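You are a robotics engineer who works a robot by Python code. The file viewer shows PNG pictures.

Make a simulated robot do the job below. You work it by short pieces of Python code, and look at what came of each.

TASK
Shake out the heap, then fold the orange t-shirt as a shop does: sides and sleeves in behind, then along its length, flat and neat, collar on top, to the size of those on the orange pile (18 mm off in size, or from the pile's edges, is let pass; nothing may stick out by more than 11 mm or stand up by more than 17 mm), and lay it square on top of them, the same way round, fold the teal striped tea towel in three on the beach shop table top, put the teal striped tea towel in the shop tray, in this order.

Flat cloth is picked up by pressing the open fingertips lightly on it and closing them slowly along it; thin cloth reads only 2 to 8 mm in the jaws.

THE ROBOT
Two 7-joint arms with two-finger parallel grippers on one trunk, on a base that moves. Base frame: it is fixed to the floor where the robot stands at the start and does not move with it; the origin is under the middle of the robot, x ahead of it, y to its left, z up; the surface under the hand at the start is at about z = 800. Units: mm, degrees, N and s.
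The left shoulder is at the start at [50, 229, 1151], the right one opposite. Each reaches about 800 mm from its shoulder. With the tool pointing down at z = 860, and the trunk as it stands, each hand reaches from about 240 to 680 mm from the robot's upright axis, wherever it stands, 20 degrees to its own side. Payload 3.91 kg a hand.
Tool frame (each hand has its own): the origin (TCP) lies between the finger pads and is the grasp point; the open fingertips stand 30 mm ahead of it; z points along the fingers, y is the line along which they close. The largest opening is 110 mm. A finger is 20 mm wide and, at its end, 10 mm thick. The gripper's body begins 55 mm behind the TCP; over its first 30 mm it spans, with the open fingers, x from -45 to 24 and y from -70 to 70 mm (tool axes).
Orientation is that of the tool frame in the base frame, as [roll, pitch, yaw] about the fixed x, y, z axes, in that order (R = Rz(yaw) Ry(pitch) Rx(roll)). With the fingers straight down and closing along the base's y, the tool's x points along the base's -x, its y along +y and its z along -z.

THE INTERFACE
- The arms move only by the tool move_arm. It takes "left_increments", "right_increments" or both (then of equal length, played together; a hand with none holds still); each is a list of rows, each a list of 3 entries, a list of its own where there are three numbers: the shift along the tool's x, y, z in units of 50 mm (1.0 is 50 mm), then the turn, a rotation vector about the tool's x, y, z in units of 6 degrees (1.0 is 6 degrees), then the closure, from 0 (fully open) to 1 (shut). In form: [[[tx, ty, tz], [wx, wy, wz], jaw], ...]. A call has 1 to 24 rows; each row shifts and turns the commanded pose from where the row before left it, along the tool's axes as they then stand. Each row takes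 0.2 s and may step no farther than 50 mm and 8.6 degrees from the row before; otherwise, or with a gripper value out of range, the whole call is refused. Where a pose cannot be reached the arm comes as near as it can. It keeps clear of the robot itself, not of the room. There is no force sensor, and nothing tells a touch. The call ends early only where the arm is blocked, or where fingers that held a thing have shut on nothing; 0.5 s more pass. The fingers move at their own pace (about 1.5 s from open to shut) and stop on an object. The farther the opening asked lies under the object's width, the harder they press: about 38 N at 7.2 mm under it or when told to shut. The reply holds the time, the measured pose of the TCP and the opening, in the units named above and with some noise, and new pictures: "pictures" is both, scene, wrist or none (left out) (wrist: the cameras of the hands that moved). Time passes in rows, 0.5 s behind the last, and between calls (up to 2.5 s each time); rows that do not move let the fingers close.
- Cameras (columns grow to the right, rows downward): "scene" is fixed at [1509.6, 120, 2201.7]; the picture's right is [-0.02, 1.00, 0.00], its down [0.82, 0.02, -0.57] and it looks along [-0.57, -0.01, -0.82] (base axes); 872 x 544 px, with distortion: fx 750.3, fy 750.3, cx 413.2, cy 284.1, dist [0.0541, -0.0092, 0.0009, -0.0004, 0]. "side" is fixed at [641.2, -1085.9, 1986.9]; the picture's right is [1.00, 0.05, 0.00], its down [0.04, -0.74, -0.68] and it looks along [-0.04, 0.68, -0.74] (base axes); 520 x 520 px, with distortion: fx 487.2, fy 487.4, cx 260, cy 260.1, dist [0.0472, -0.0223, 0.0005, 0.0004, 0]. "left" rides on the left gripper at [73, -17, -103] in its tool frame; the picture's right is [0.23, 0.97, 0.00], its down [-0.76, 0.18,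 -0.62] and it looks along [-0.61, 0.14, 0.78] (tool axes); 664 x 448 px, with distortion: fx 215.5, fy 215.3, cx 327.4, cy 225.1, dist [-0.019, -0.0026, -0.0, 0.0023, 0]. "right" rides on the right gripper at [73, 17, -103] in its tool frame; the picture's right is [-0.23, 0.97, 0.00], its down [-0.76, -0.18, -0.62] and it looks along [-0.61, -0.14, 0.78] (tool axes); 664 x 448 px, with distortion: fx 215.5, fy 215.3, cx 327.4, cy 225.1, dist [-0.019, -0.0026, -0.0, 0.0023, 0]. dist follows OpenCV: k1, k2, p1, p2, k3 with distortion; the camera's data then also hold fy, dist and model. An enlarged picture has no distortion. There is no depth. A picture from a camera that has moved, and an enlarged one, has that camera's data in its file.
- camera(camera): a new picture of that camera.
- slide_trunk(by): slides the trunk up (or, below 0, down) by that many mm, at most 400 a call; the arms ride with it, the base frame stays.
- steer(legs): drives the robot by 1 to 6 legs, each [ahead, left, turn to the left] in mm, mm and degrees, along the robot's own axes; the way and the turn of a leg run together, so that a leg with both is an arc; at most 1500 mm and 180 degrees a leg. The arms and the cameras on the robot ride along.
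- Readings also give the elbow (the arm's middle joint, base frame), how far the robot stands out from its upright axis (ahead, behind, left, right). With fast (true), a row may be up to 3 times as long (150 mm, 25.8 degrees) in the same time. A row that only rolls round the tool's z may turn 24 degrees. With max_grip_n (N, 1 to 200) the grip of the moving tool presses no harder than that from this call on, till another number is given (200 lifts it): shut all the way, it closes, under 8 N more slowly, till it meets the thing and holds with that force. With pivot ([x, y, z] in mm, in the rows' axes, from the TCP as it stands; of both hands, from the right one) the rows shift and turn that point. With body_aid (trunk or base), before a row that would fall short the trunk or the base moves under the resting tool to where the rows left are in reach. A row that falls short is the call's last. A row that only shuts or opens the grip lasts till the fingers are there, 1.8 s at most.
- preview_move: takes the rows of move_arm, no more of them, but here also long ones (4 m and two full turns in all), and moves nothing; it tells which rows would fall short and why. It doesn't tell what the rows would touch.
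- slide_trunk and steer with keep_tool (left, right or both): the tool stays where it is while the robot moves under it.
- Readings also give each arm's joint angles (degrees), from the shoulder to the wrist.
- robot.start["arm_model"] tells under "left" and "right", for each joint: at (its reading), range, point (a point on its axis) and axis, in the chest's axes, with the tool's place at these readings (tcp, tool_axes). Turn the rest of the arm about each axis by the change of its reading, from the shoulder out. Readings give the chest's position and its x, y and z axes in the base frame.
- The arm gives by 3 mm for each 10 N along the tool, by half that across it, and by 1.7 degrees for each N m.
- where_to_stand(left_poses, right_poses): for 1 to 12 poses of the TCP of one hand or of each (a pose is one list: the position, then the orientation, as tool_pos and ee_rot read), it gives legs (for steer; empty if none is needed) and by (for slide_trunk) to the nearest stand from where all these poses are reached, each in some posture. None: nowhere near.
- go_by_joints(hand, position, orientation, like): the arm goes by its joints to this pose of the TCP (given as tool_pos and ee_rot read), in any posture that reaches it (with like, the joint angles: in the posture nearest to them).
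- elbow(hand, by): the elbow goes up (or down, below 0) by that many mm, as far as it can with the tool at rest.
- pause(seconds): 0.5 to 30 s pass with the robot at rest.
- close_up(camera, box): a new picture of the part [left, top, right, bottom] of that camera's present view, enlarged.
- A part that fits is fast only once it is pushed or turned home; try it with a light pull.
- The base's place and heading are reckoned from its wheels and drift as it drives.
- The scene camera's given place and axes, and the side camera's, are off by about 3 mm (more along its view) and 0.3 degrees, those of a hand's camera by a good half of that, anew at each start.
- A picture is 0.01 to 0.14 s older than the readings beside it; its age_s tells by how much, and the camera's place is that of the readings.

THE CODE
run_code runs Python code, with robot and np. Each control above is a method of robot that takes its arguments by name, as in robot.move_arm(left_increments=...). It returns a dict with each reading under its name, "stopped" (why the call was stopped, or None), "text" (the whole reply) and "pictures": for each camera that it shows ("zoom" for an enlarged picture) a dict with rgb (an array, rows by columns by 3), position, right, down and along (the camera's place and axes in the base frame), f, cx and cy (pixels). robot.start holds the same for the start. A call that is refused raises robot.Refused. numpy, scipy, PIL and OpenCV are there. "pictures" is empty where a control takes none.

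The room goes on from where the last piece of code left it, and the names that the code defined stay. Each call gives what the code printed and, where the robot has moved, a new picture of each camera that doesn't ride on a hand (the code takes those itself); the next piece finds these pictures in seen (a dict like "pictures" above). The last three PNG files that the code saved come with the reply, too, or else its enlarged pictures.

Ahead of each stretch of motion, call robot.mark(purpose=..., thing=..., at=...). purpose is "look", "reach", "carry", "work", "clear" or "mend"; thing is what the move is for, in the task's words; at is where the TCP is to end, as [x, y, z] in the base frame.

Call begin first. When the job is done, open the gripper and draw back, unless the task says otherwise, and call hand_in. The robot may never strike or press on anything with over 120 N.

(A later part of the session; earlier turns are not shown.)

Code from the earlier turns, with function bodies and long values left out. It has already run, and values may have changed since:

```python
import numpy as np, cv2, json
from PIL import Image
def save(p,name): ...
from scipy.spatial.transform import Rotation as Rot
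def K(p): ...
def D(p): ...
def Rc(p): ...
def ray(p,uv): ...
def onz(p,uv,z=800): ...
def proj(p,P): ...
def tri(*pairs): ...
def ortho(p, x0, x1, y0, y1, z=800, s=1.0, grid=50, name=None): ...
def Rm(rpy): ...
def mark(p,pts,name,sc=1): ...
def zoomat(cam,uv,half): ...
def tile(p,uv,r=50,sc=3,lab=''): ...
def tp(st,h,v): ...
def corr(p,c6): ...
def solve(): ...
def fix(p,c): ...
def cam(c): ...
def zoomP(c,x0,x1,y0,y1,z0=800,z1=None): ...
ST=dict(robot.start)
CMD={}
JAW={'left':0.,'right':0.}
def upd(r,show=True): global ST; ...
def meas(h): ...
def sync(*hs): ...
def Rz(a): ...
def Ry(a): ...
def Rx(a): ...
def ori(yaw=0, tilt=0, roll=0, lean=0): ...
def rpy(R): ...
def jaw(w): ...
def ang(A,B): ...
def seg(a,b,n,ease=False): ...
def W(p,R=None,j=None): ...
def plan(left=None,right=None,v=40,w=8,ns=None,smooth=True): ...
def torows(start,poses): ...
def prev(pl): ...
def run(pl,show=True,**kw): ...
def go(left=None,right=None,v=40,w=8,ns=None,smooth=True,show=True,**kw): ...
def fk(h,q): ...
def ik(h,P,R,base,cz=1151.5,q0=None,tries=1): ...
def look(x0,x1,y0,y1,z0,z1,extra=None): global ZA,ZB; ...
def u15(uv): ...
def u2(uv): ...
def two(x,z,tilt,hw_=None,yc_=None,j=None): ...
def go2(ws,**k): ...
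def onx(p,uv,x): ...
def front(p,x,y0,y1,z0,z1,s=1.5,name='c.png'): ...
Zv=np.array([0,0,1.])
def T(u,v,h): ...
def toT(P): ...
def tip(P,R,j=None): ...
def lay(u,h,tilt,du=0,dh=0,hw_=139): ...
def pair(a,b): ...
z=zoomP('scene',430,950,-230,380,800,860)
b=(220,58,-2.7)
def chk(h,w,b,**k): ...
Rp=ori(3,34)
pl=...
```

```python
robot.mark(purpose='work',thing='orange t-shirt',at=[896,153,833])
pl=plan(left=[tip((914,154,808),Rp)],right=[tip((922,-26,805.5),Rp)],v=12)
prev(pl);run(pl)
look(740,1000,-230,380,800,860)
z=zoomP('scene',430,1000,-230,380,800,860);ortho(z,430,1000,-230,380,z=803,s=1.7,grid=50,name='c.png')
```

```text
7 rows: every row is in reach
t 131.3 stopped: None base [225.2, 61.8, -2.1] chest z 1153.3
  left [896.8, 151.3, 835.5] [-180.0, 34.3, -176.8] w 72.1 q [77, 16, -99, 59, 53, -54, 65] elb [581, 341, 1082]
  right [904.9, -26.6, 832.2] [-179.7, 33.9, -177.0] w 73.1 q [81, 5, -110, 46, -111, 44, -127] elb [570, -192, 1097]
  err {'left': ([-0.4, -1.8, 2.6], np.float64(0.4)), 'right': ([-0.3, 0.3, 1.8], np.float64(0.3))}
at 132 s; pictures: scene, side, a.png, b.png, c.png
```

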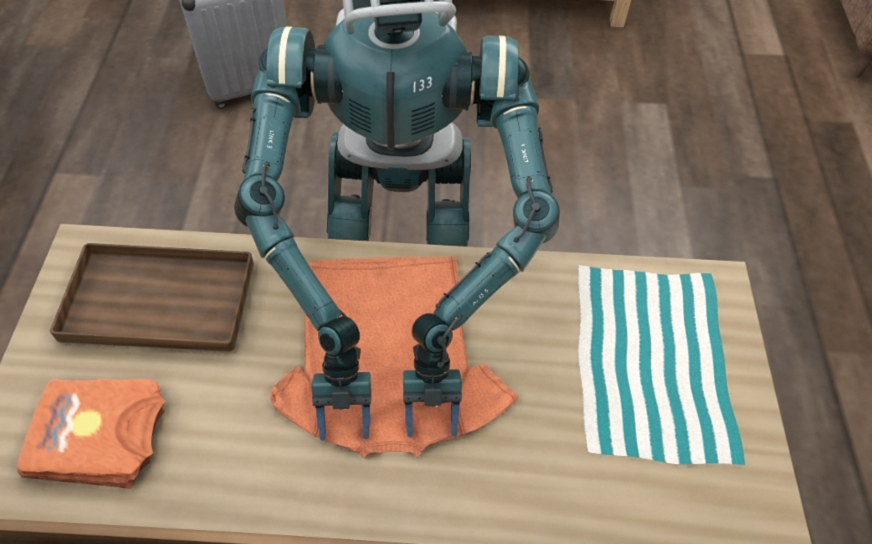

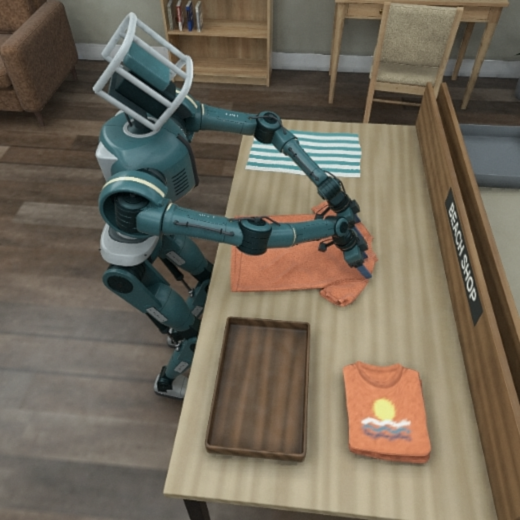

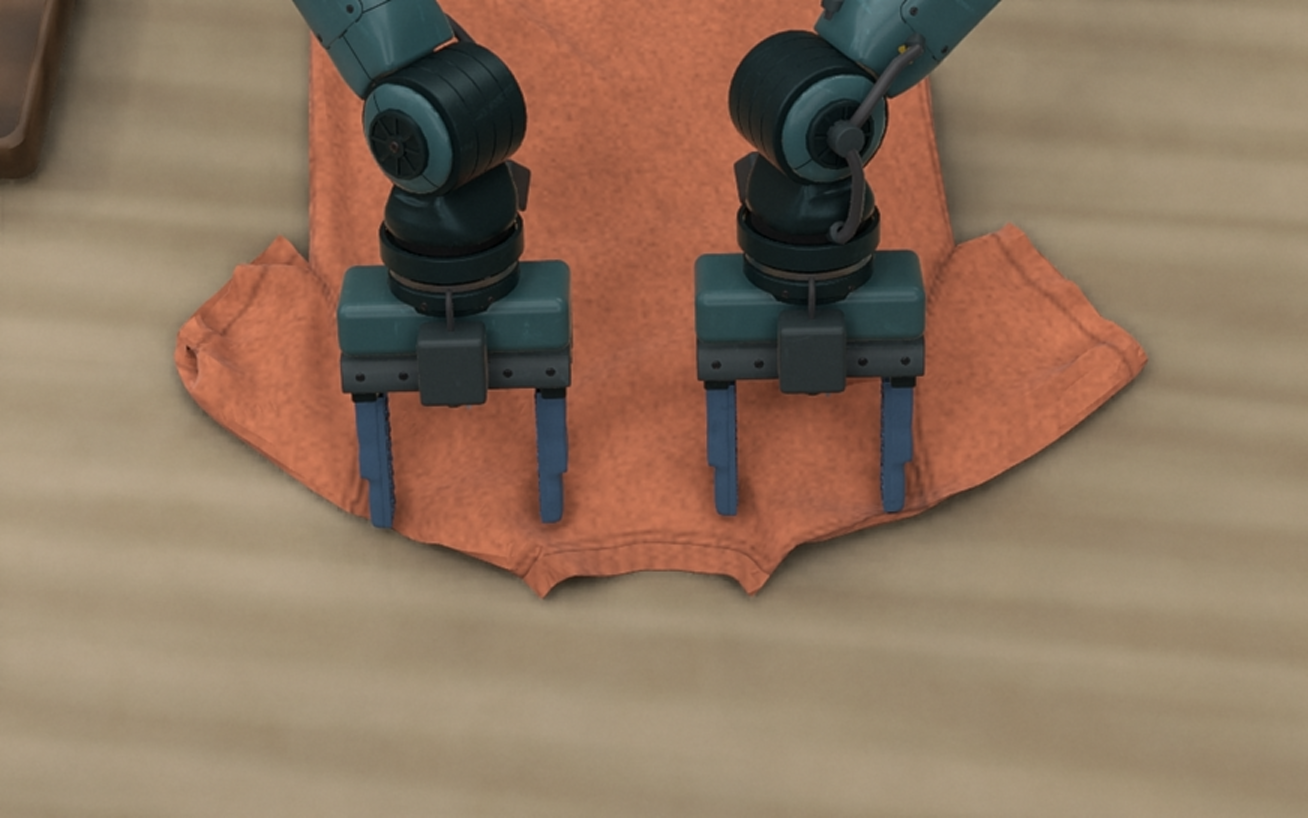

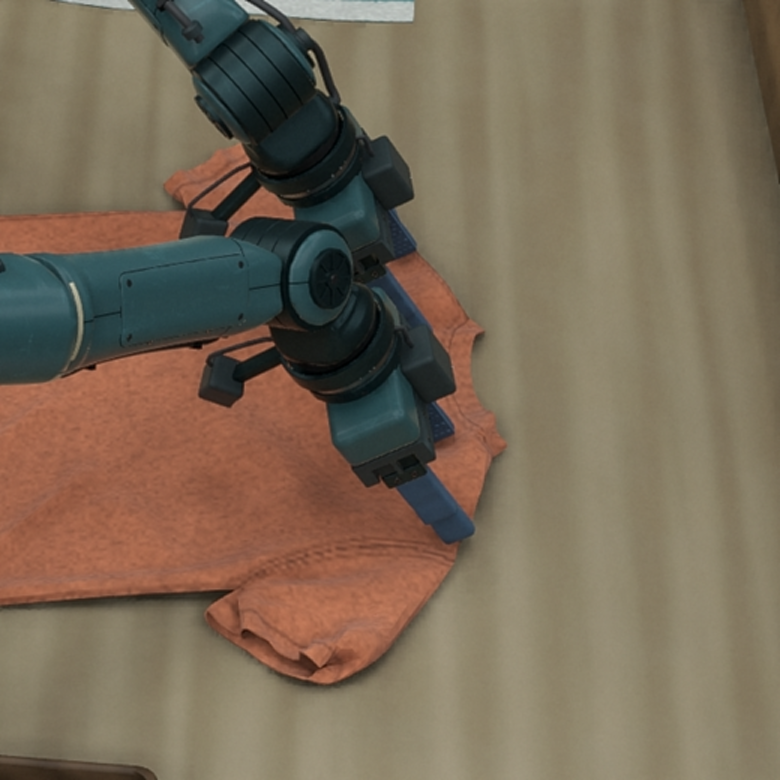

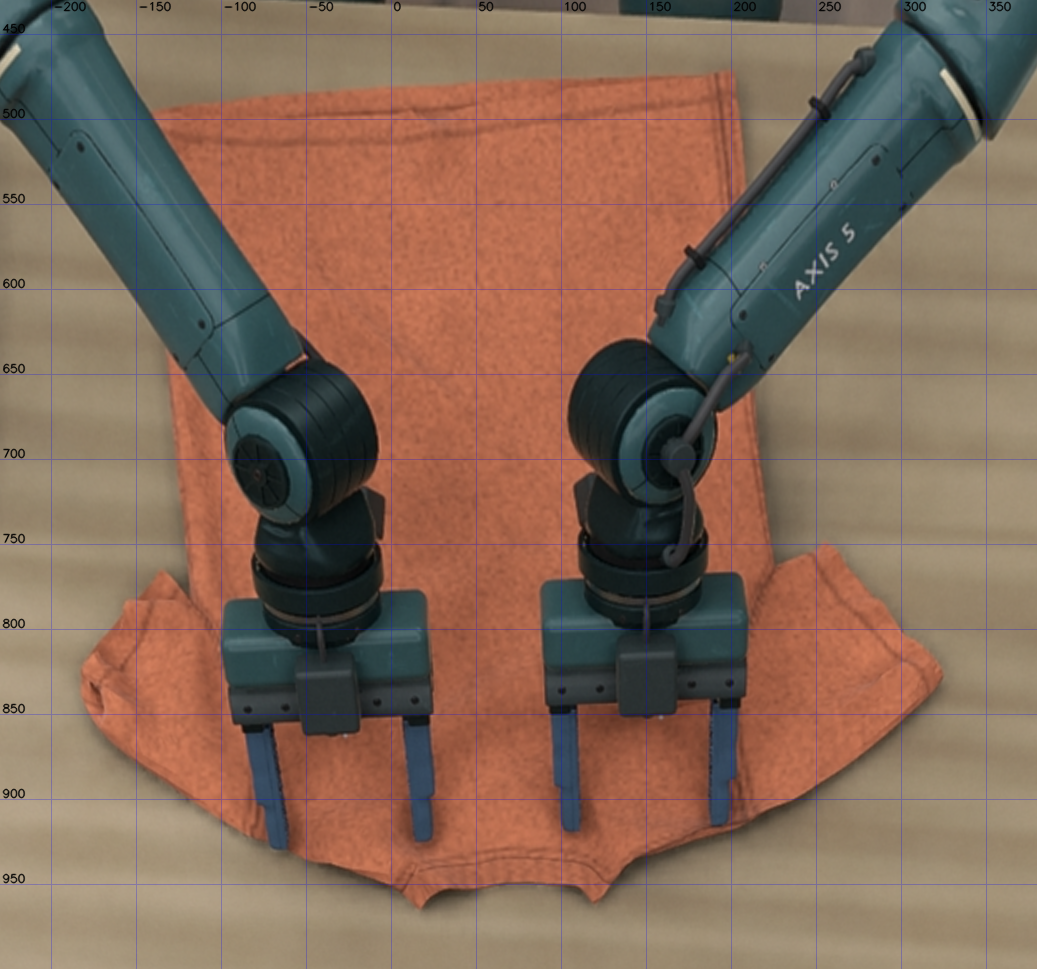

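```python
robot.mark(purpose='reach',thing='orange t-shirt',at=[826,312,880])
pl=plan(left=[tip((908,156,838),Rp),tip((850,260,865),ori(4,18),jaw(50)),tip((824,314,850),ori(4,8),jaw(40))],
        right=[tip((916,-24,838),Rp),tip((680,60,890),ori(4,15),jaw(50)),tip((488,192,850),ori(4,0),jaw(34))],v=[16,45,42])
prev(pl);run(pl)
z=zoomP('scene',430,1000,-230,380,800,860);ortho(z,430,1000,-230,380,z=803,s=1.7,grid=50,name='c.png');ZF=z
pl_=cam('left');pr_=cam('right')
ZL=zoomat('left',proj(pl_,[[820,310,805]])[0],120);ZR=zoomat('right',proj(pr_,[[485,190,803]])[0],120)
ortho(ZL,770,880,250,360,z=805,s=6,grid=10,name='a.png');ortho(ZR,440,550,130,240,z=803,s=6,grid=10,name='b.png')
Image.fromarray(np.hstack([np.array(Image.open('a.png')),np.array(Image.open('b.png'))])).save('a.png')
zz=zoomP('side',430,1000,-230,380,800,860);ortho(zz,430,1000,-230,380,z=803,s=1.7,grid=50,name='b.png')
```

```text
15 rows: every row is in reach
t 135.5 stopped: None base [225.2, 61.8, -2.1] chest z 1153.5
  left [819.6, 313.3, 879.7] [-179.9, 8.0, -176.2] w 40.5 q [83, 40, -94, 72, 82, -74, 39] elb [538, 462, 1120]
  right [487.5, 192.3, 880.2] [-180.0, -0.1, -176.1] w 35.0 q [88, -14, -104, 97, -93, 77, -75] elb [565, -90, 1139]
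  err {'left': ([-0.2, -0.4, -0.0], np.float64(0.2)), 'right': ([-0.5, 0.3, 0.2], np.float64(0.1))}
at 136 s; pictures: scene, side, c.png, a.png, b.png
```

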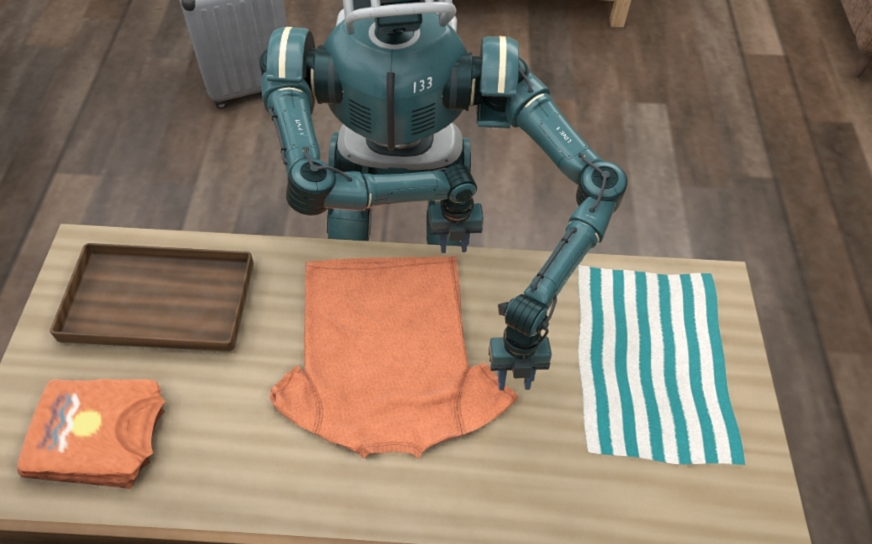

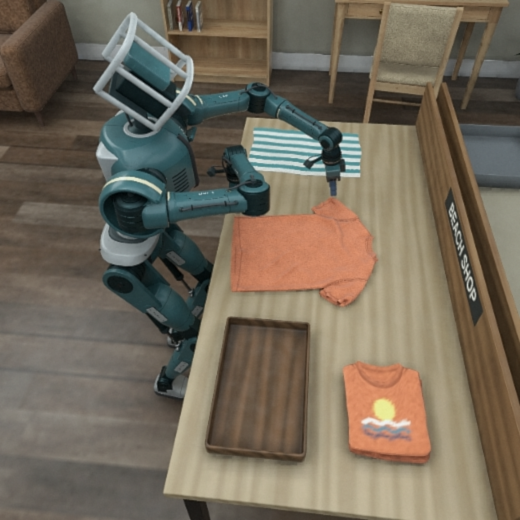

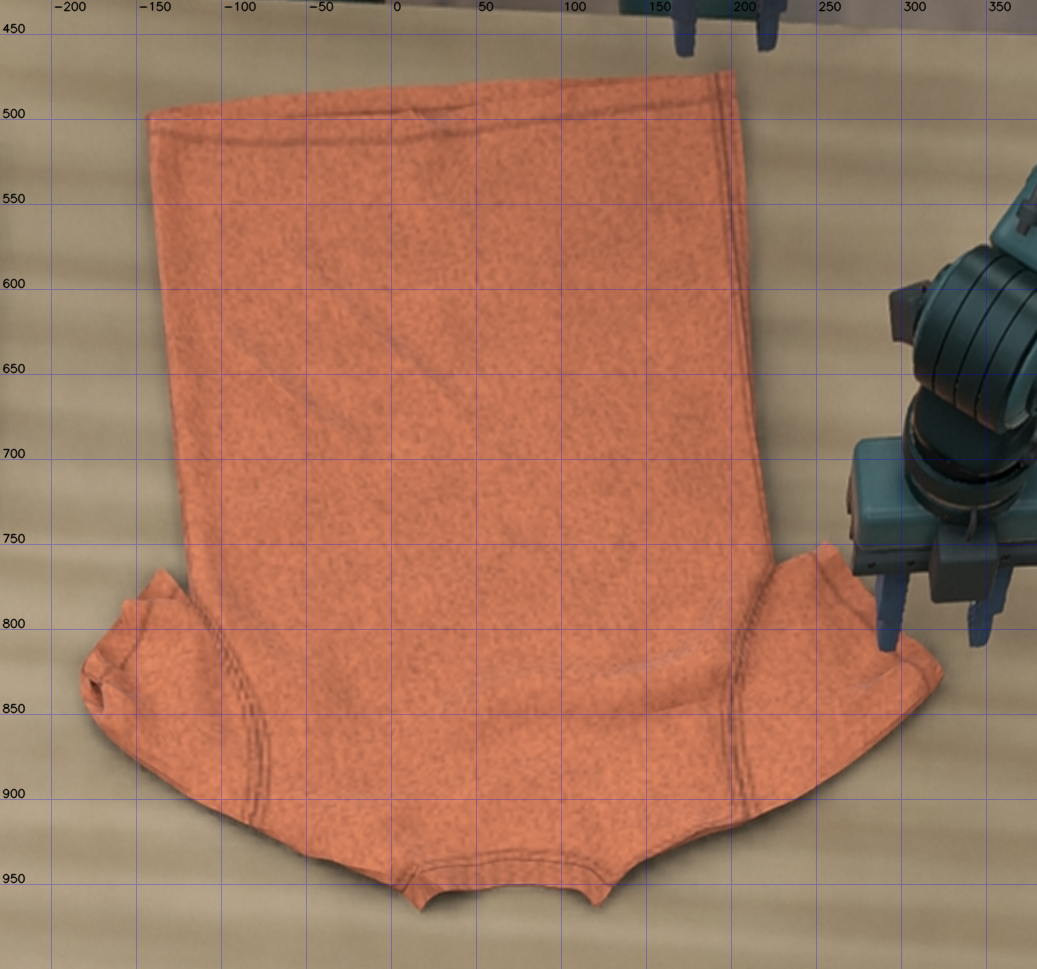

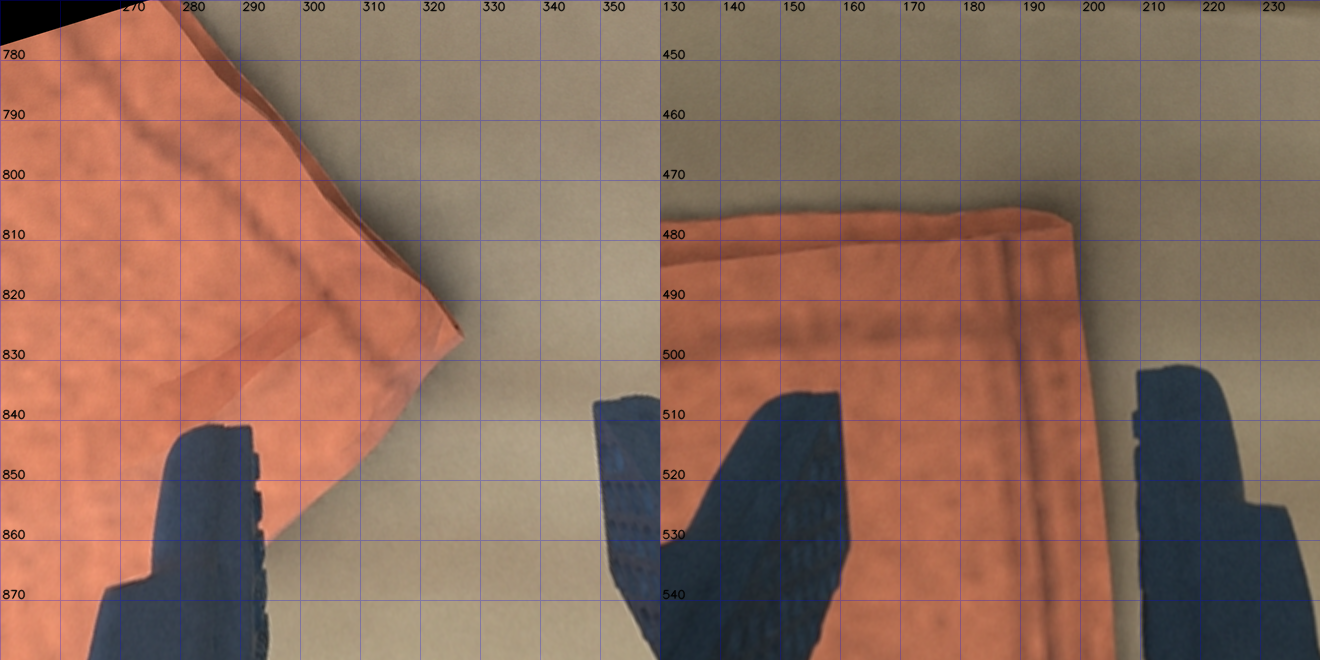

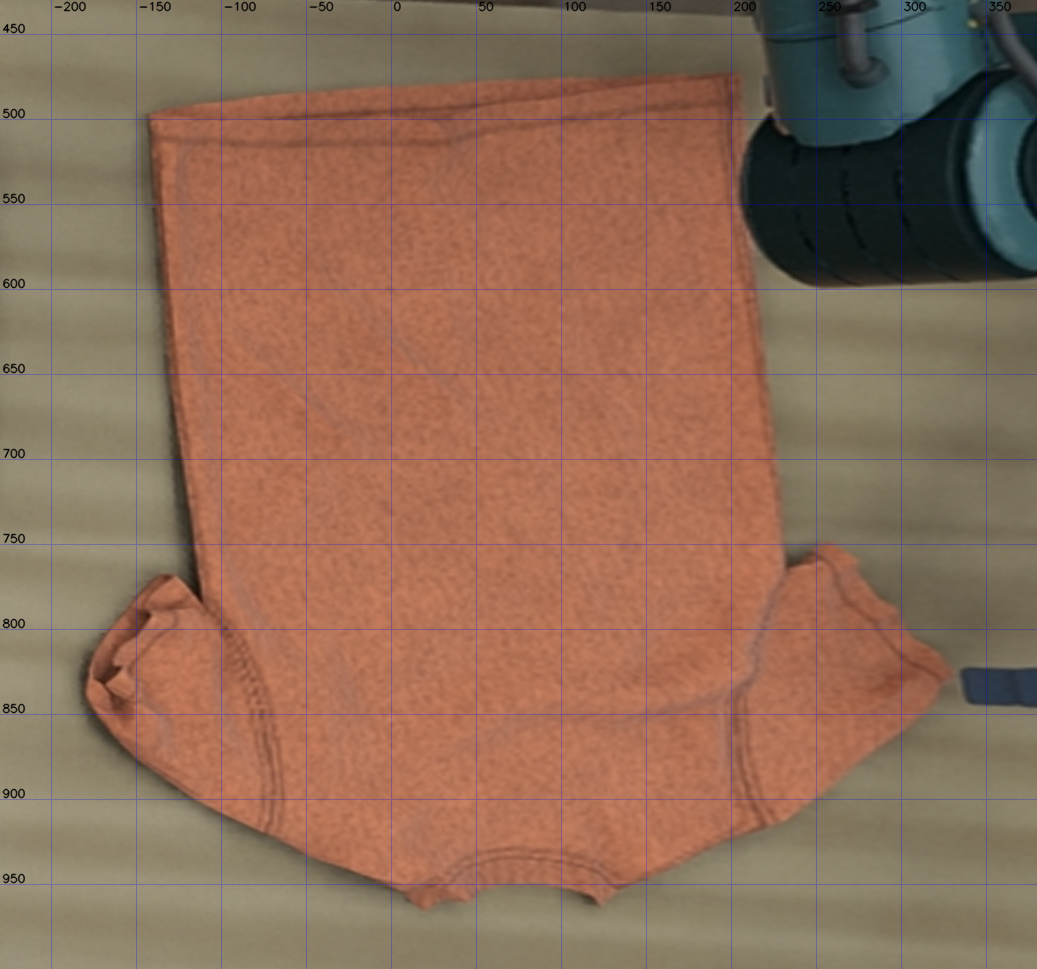

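```python
SA=4.7;S0=np.array([482,29.5,800.]);Aa=Rz(SA)[:,0];Bb=Rz(SA)[:,1]
def Sh(a,b,h):return S0+a*Aa+b*Bb+h*Zv
def toS(P):d=np.array(P,float)-S0;return np.array([d@Aa,d@Bb,d[...,2]]).T.round(1)
def pinch(spec,n=4,wend=7,**kw):
    # spec: hand -> sign of the tool's y toward which the hand shifts (that of the finger which stays)
    pl={}
    for h,s in spec.items():
        p,R=CMD[h];w0=110*(1-JAW[h]);d=R[:,1].copy();d[2]=0;d/=np.linalg.norm(d);out=[]
        for i in range(1,n+1):
            w=w0+(wend-w0)*i/n;out.append((p+s*d*(w0-w)/2,R,jaw(w) if i<n else 1.))
        out.append((out[-1][0],R,1.));out.append((out[-1][0],R,1.));pl[h]=out
    return run(pl,**kw)
Rn=ori(SA,0,0,-3);Rf=ori(SA,8,0,-3)
robot.mark(purpose='reach',thing='orange t-shirt',at=tip(Sh(367,256,3.5),Rf)[0].round().tolist())
go(left=[tip(Sh(368,256,16),Rf,jaw(38)),tip(Sh(368,256,3.3),Rf)],right=[tip(Sh(21,161,13),Rn,jaw(35)),tip(Sh(21,161,-0.4),Rn)],v=[18,7])
pinch({'left':-1,'right':-1},max_grip_n=15)
def hands(name='a.png',half=70):
    global ZL,ZR
    ims=[]
    for h in('right','left'):
        p=cam(h);z=zoomat(h,proj(p,tp(ST,h,(0,0,30)))[0],half);ims.append(z['rgb'])
        if h=='left':ZL=z
        else:ZR=z
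    Image.fromarray(np.hstack(ims)).save(name)
hands()
```

```text
t 136.9 stopped: None base [225.2, 61.8, -2.1] chest z 1153.3
  left [823.7, 316.0, 835.7] [-176.9, 8.0, -175.3] w 37.7 q [78, 39, -95, 67, 84, -67, 36] elb [538, 456, 1100]
  right [489.3, 193.0, 831.4] [-177.0, 0.1, -175.2] w 35.0 q [84, -17, -110, 91, -96, 75, -77] elb [558, -74, 1115]
  err {'left': ([0.2, -0.0, 2.7], np.float64(0.1)), 'right': ([-0.3, -0.2, 1.8], np.float64(0.1))}
t 139.0 stopped: None base [225.2, 61.8, -2.1] chest z 1153.1
  left [825.0, 298.9, 835.8] [-176.9, 8.3, -175.3] w 3.1 q [78, 37, -94, 67, 83, -67, 38] elb [543, 449, 1099]
  right [490.8, 179.2, 831.8] [-176.9, 0.2, -175.3] w 3.1 q [84, -15, -110, 94, -96, 75, -76] elb [562, -86, 1117]
  err {'left': ([0.3, -1.7, 2.8], np.float64(0.3)), 'right': ([0.0, -0.1, 2.2], np.float64(0.2))}
at 139 s; pictures: scene, side, a.png
```

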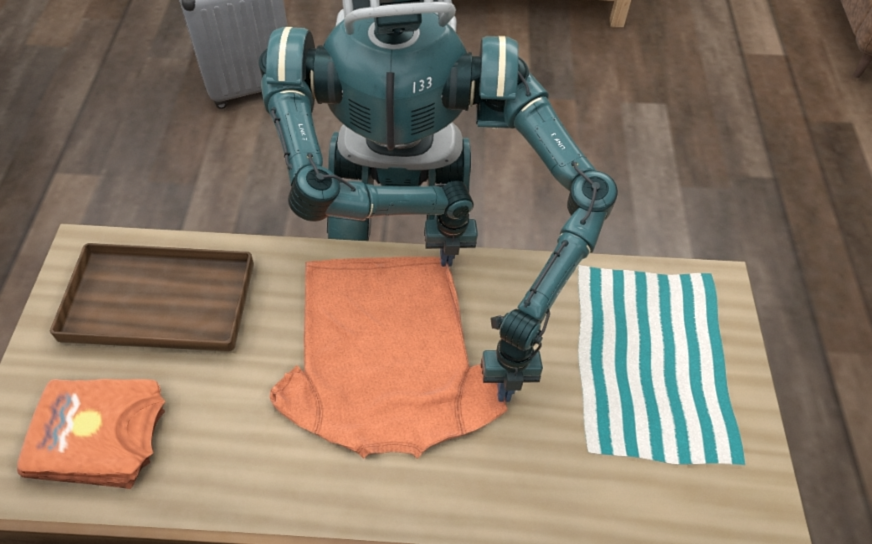

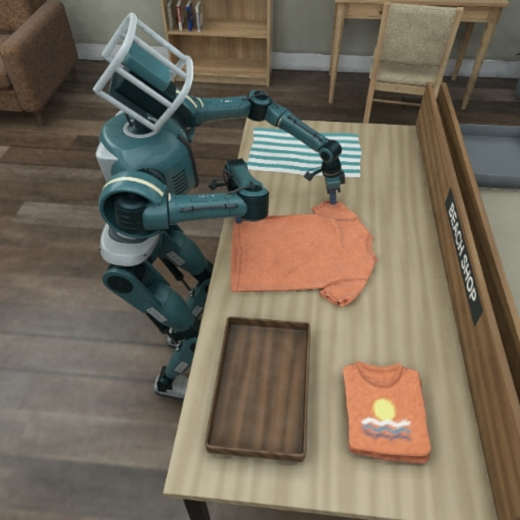

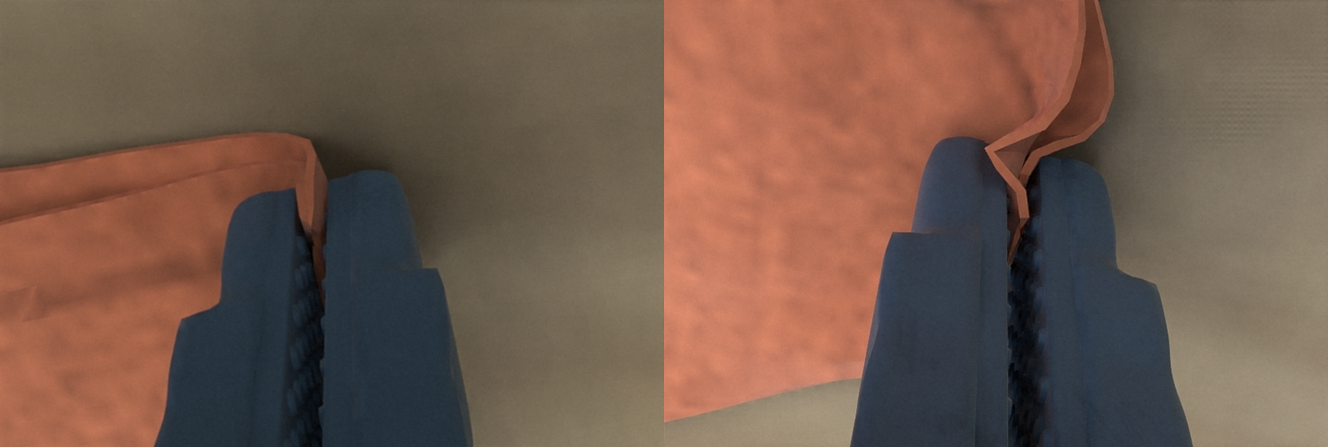

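```python
def arc(P0,P1,Ra,Rb,H,n,j=1.):
    out=[]
    for i in range(1,n+1):
        t=i/n;th=np.pi*t;s=(1-np.cos(th))/2
        P=P0+(P1-P0)*s+Zv*H*np.sin(th)
        R=Ra@Rot.from_rotvec(s*Rot.from_matrix(Ra.T@Rb).as_rotvec()).as_matrix()
        out.append(tip(P,R,j))
    return out
def tipnow(h):return CMD[h][0]+30*CMD[h][1][:,2]
print(toS(tipnow('left')),toS(tipnow('right')))
Rn2=ori(SA,0,0,28);Rf2=ori(SA,20,0,6)
robot.mark(purpose='work',thing='orange t-shirt',at=tip(Sh(369,-33,17),Rf2)[0].round().tolist())
pl={'left':arc(tipnow('left'),Sh(369,-33,17),Rf,Rf2,100,20),'right':arc(tipnow('right'),Sh(19,57,16),Rn,Rn2,30,20)}
prev(pl);run(pl)
def orthoS(p,name,a0=-40,a1=510,b0=-260,b1=290,z=805,s=1.7,lines=(-96,96),grid=50):
    B_,A_=np.meshgrid(np.arange(b0,b1,1/s),np.arange(a0,a1,1/s))
    P=S0+A_.reshape(-1,1)*Aa+B_.reshape(-1,1)*Bb;P[:,2]=z
    uv=proj(p,P).astype(np.float32);im=cv2.remap(p['rgb'],uv[:,0].reshape(A_.shape),uv[:,1].reshape(A_.shape),cv2.INTER_CUBIC);raw=im.copy();ov=im.copy()
    for a in range(int(np.ceil(a0/grid))*grid,a1,grid):cv2.line(ov,(0,int((a-a0)*s)),(3000,int((a-a0)*s)),(0,0,255),1);cv2.putText(im,str(a),(2,int((a-a0)*s)-2),0,.4,(0,0,0),1);cv2.putText(ov,str(a),(2,int((a-a0)*s)-2),0,.4,(0,0,0),1)
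    for b in range(int(np.ceil(b0/grid))*grid,b1,grid):cv2.line(ov,(int((b-b0)*s),0),(int((b-b0)*s),3000),(0,0,255),1);cv2.putText(im,str(b),(int((b-b0)*s)+2,12),0,.4,(0,0,0),1);cv2.putText(ov,str(b),(int((b-b0)*s)+2,12),0,.4,(0,0,0),1)
    im=cv2.addWeighted(im,.78,ov,.22,0)
    for b in lines:cv2.line(im,(int((b-b0)*s),0),(int((b-b0)*s),3000),(0,255,0),1)
    if name:Image.fromarray(im).save(name)
    return im,raw
def lookS():
    global ZA,ZB
    ZA=zoomP('scene',440,990,-200,300,800,830);ZB=zoomP('side',440,990,-200,300,800,830)
    orthoS(ZA,'a.png');Image.fromarray(cv2.resize(ZB['rgb'],None,fx=1.8,fy=1.8,interpolation=cv2.INTER_CUBIC)).save('b.png')
lookS()
Image.fromarray(cv2.resize(np.hstack([cam('right')['rgb'][:300],cam('left')['rgb'][:300]]),None,fx=1.2,fy=1.2,interpolation=cv2.INTER_CUBIC)).save('c.png')
```

```text
[367.9 240.5   3.3] [ 21.  147.   -0.4]
20 rows: every row is in reach
t 143.5 stopped: None base [225.2, 61.8, -2.1] chest z 1153.4
  left [842.7, 23.2, 845.1] [174.2, 19.8, -175.3] w 3.4 q [79, -8, -100, 38, 69, -71, 62] elb [578, 210, 1093]
  right [498.2, 74.3, 842.9] [152.3, 0.1, -175.1] w 2.7 q [81, 26, -112, 124, -116, 47, -82] elb [543, -299, 1099]
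  err {'left': ([0.1, 0.3, 0.1], np.float64(0.3)), 'right': ([0.8, 0.5, 0.4], np.float64(0.4))}
at 144 s; pictures: scene, side, a.png, b.png, c.png
```

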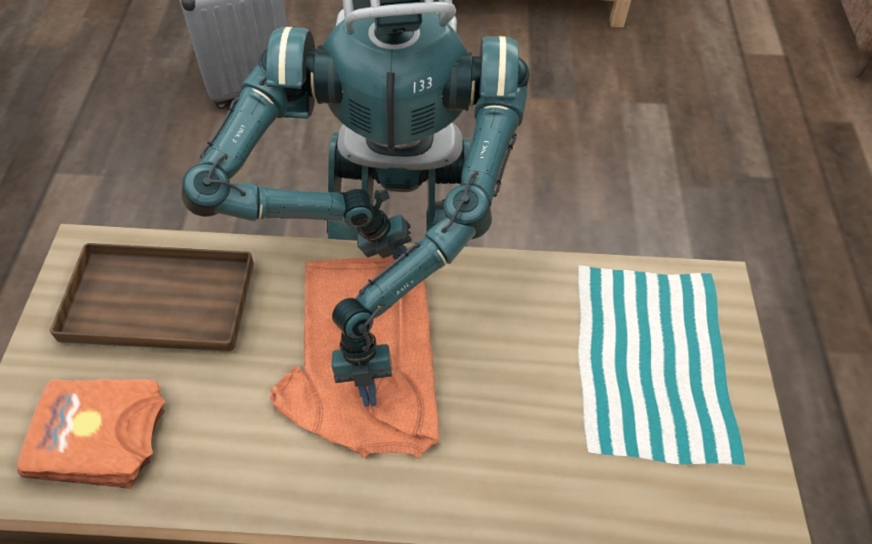

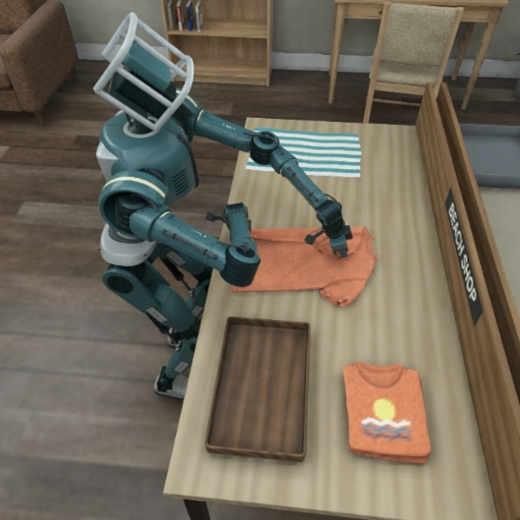

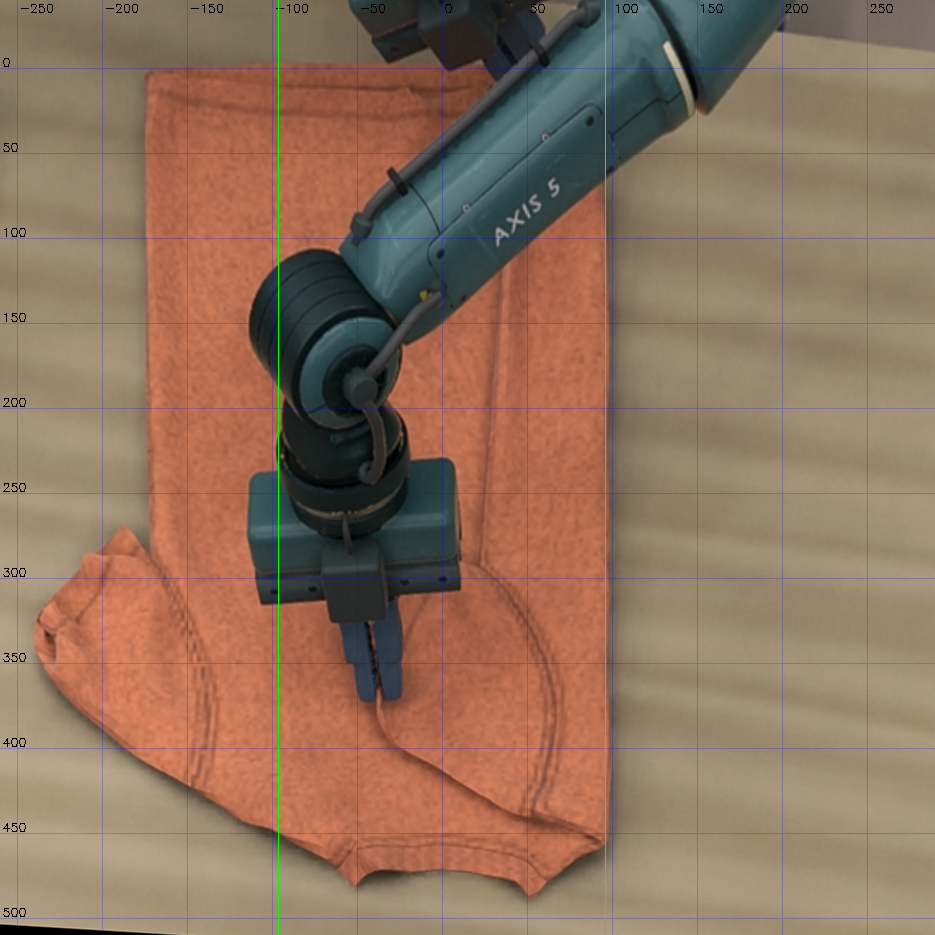

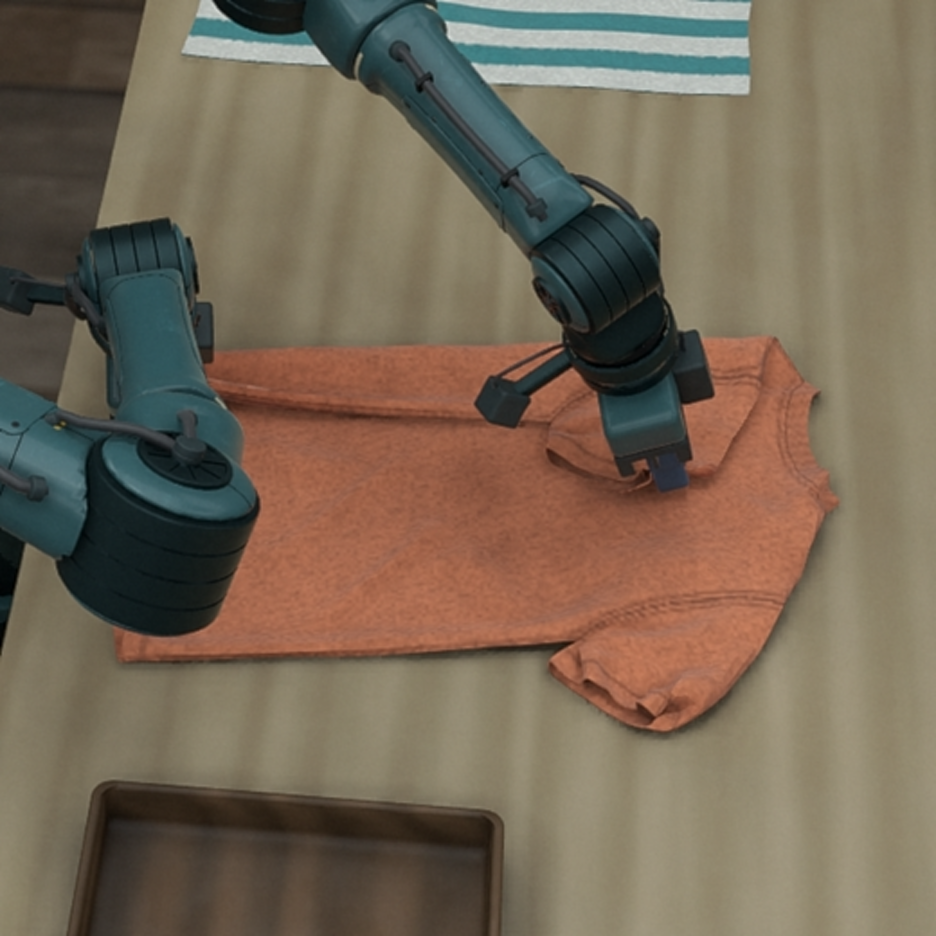

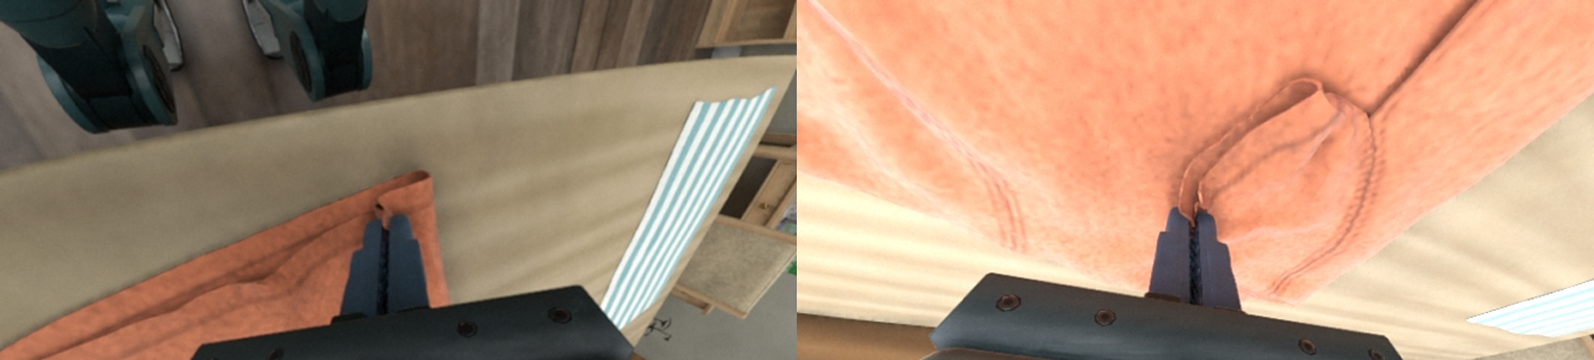

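```python
p=cam('right');print(toS(onz(p,[(431/1.2,178/1.2),(437/1.2,250/1.2),(445/1.2,300/1.2)],806)))
robot.mark(purpose='clear',thing='orange t-shirt',at=[830,0,900])
go(left=[tip(Sh(369,-35,14),Rf2)],right=[tip(Sh(19,55,14.5),Rn2)],v=10,show=False)
go(left=[W(None,None,jaw(22))],right=[W(None,None,jaw(16))],ns=[1],show=False)
go(left=[tip(Sh(368,-46,22),Rf2,jaw(30)),tip(Sh(350,-50,70),Rf2,jaw(36))],right=[tip(Sh(19,42,26),Rn2,jaw(24)),tip(Sh(25,-10,75),ori(SA,0,0,10),jaw(36))],v=[10,25])
lookS()
```

```text
[[  4.9  93.7   6. ]
 [ 57.7  90.4   6. ]
 [111.1  90.9   6. ]]
t 146.4 stopped: None base [225.2, 61.8, -2.1] chest z 1152.5
  left [825.9, 4.5, 898.6] [173.8, 19.8, -175.5] w 34.3 q [85, -7, -99, 47, 72, -77, 66] elb [584, 215, 1125]
  right [508.5, 16.6, 905.0] [170.0, -0.3, -175.3] w 35.7 q [96, 26, -109, 129, -97, 64, -84] elb [545, -303, 1175]
  err {'left': ([0.9, 0.1, 0.6], np.float64(0.3)), 'right': ([0.3, 0.2, 0.5], np.float64(0.3))}
at 146 s; pictures: scene, side, a.png, b.png
```

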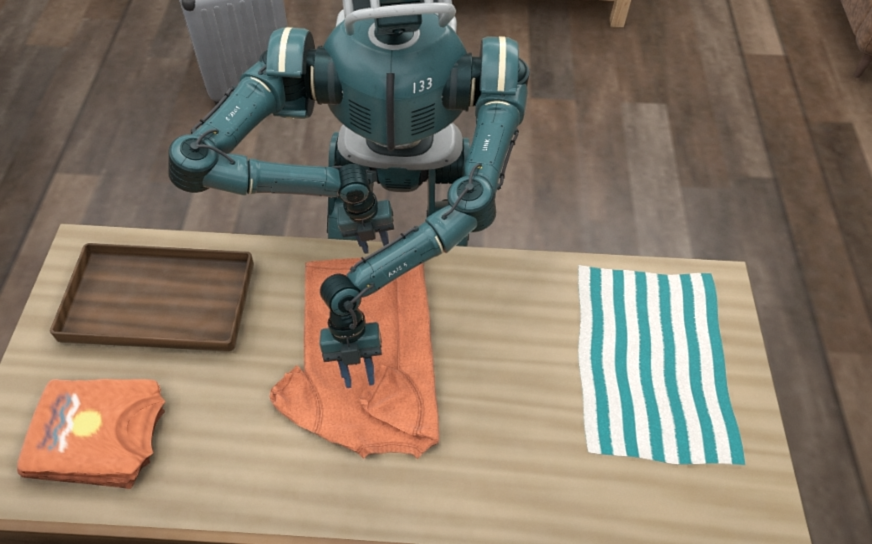

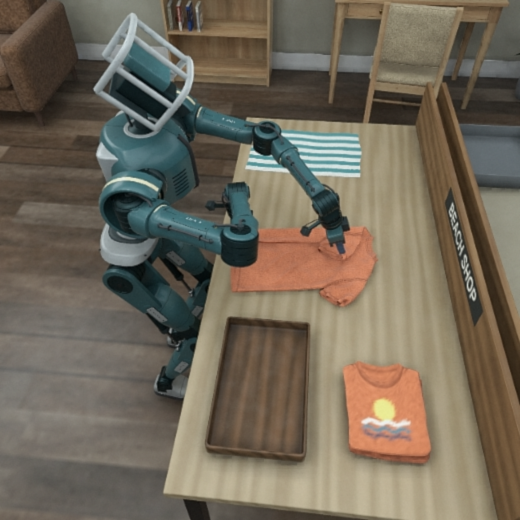

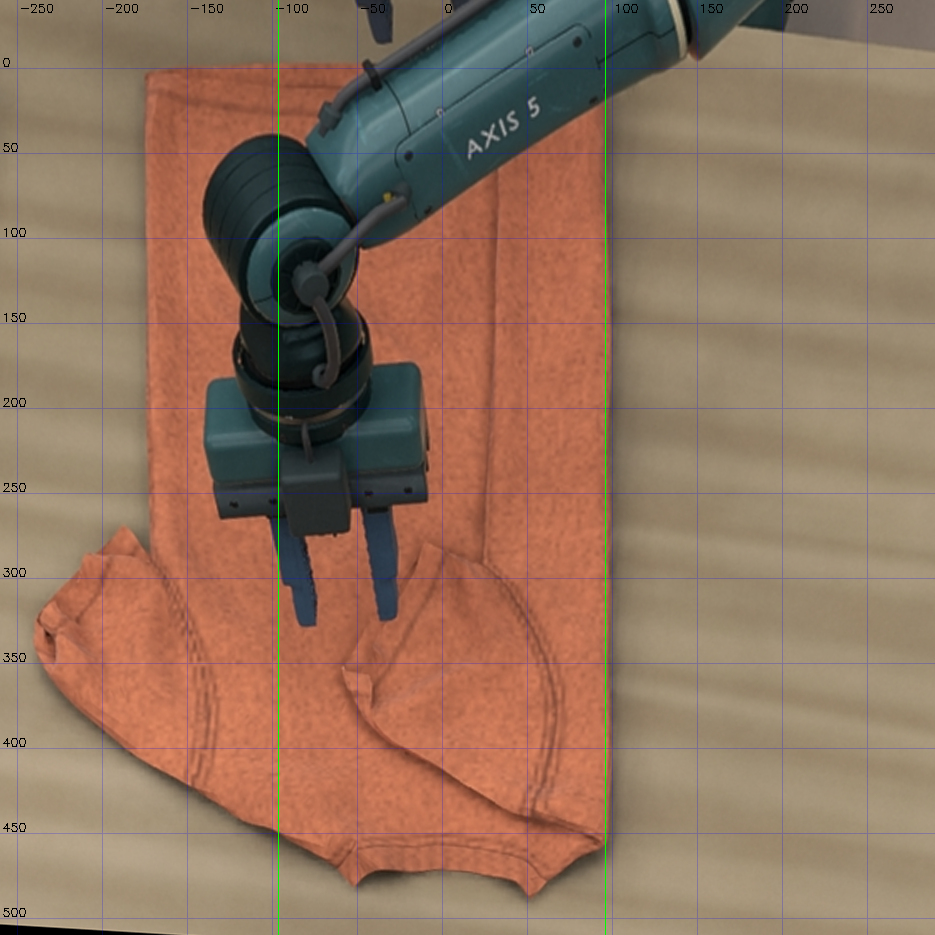

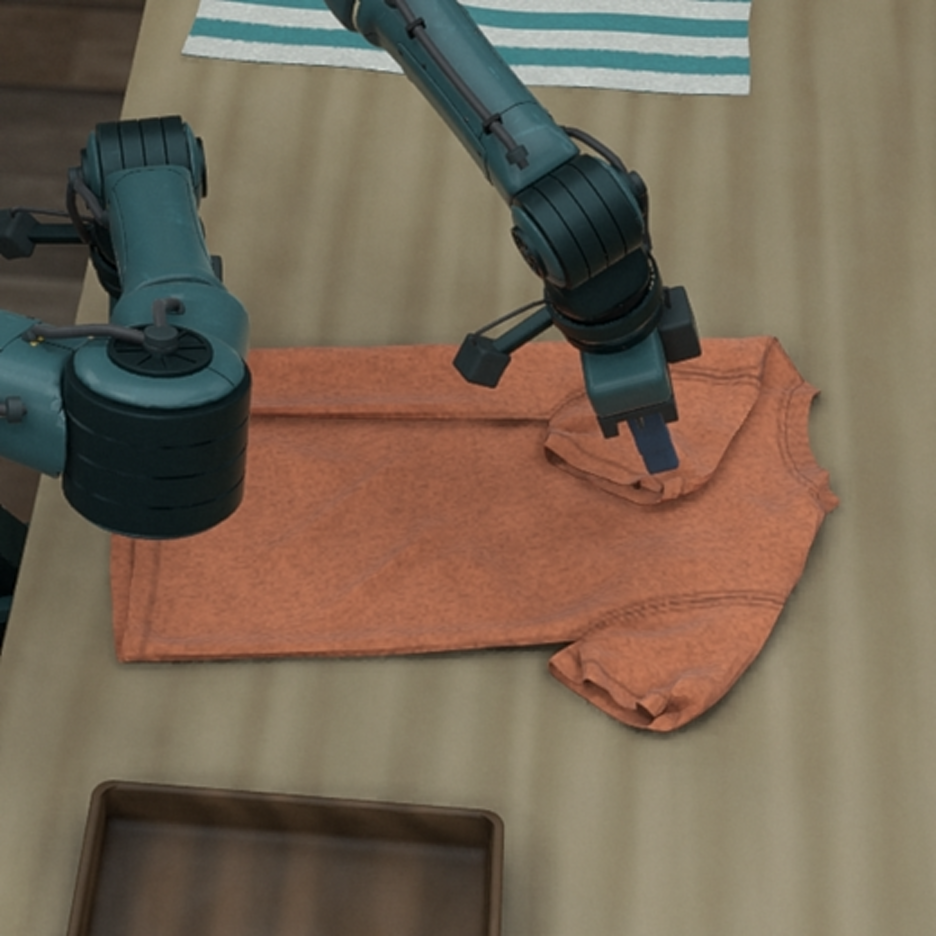

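```python
robot.mark(purpose='reach',thing='orange t-shirt',at=tip(Sh(338,-232,55),ori(SA,8))[0].round().tolist())
pl=plan(left=[tip((690,130,890),ori(SA,8),jaw(35)),tip((545,30,885),ori(SA,0),jaw(35)),tip(Sh(19,-161,50),ori(SA,0,0,3),jaw(35))],
        right=[tip((590,-150,890),ori(SA,0),jaw(38)),tip((740,-190,885),ori(SA,5),jaw(40)),tip(Sh(338,-230,58),ori(SA,8),jaw(40))],v=42)
prev(pl);run(pl)
pl_=cam('left');pr_=cam('right')
ZR=zoomat('right',proj(pr_,[[825,-160,810]])[0],110);ZL=zoomat('left',proj(pl_,[[505,-130,803]])[0],120)
i1=orthoS(ZL,None,-40,70,-220,-110,803,6,(),10)[0];i2=orthoS(ZR,None,280,390,-270,-160,812,6,(),10)[0]
Image.fromarray(np.hstack([i1,i2])).save('a.png')
sa=zoomP('scene',760,900,-210,-90,800,830);sb=zoomP('side',760,900,-210,-90,800,830)
Image.fromarray(pair(sa,sb)).save('b.png')
z=zoomP('scene',440,990,-200,300,800,830);orthoS(z,'c.png')
```

```text
14 rows: every row is in reach
t 149.7 stopped: None base [225.2, 61.8, -2.1] chest z 1153.1
  left [513.9, -131.3, 880.7] [177.0, -0.2, -175.1] w 34.3 q [80, -19, -97, 80, 82, -88, 107] elb [560, 155, 1101]
  right [833.5, -171.1, 887.9] [179.9, 7.6, -175.1] w 38.8 q [91, 26, -108, 60, -84, 68, -154] elb [547, -301, 1151]
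  err {'left': ([-0.4, -0.3, 0.7], np.float64(0.3)), 'right': ([-0.0, 1.3, 0.2], np.float64(0.5))}
at 150 s; pictures: scene, side, a.png, b.png, c.png
```

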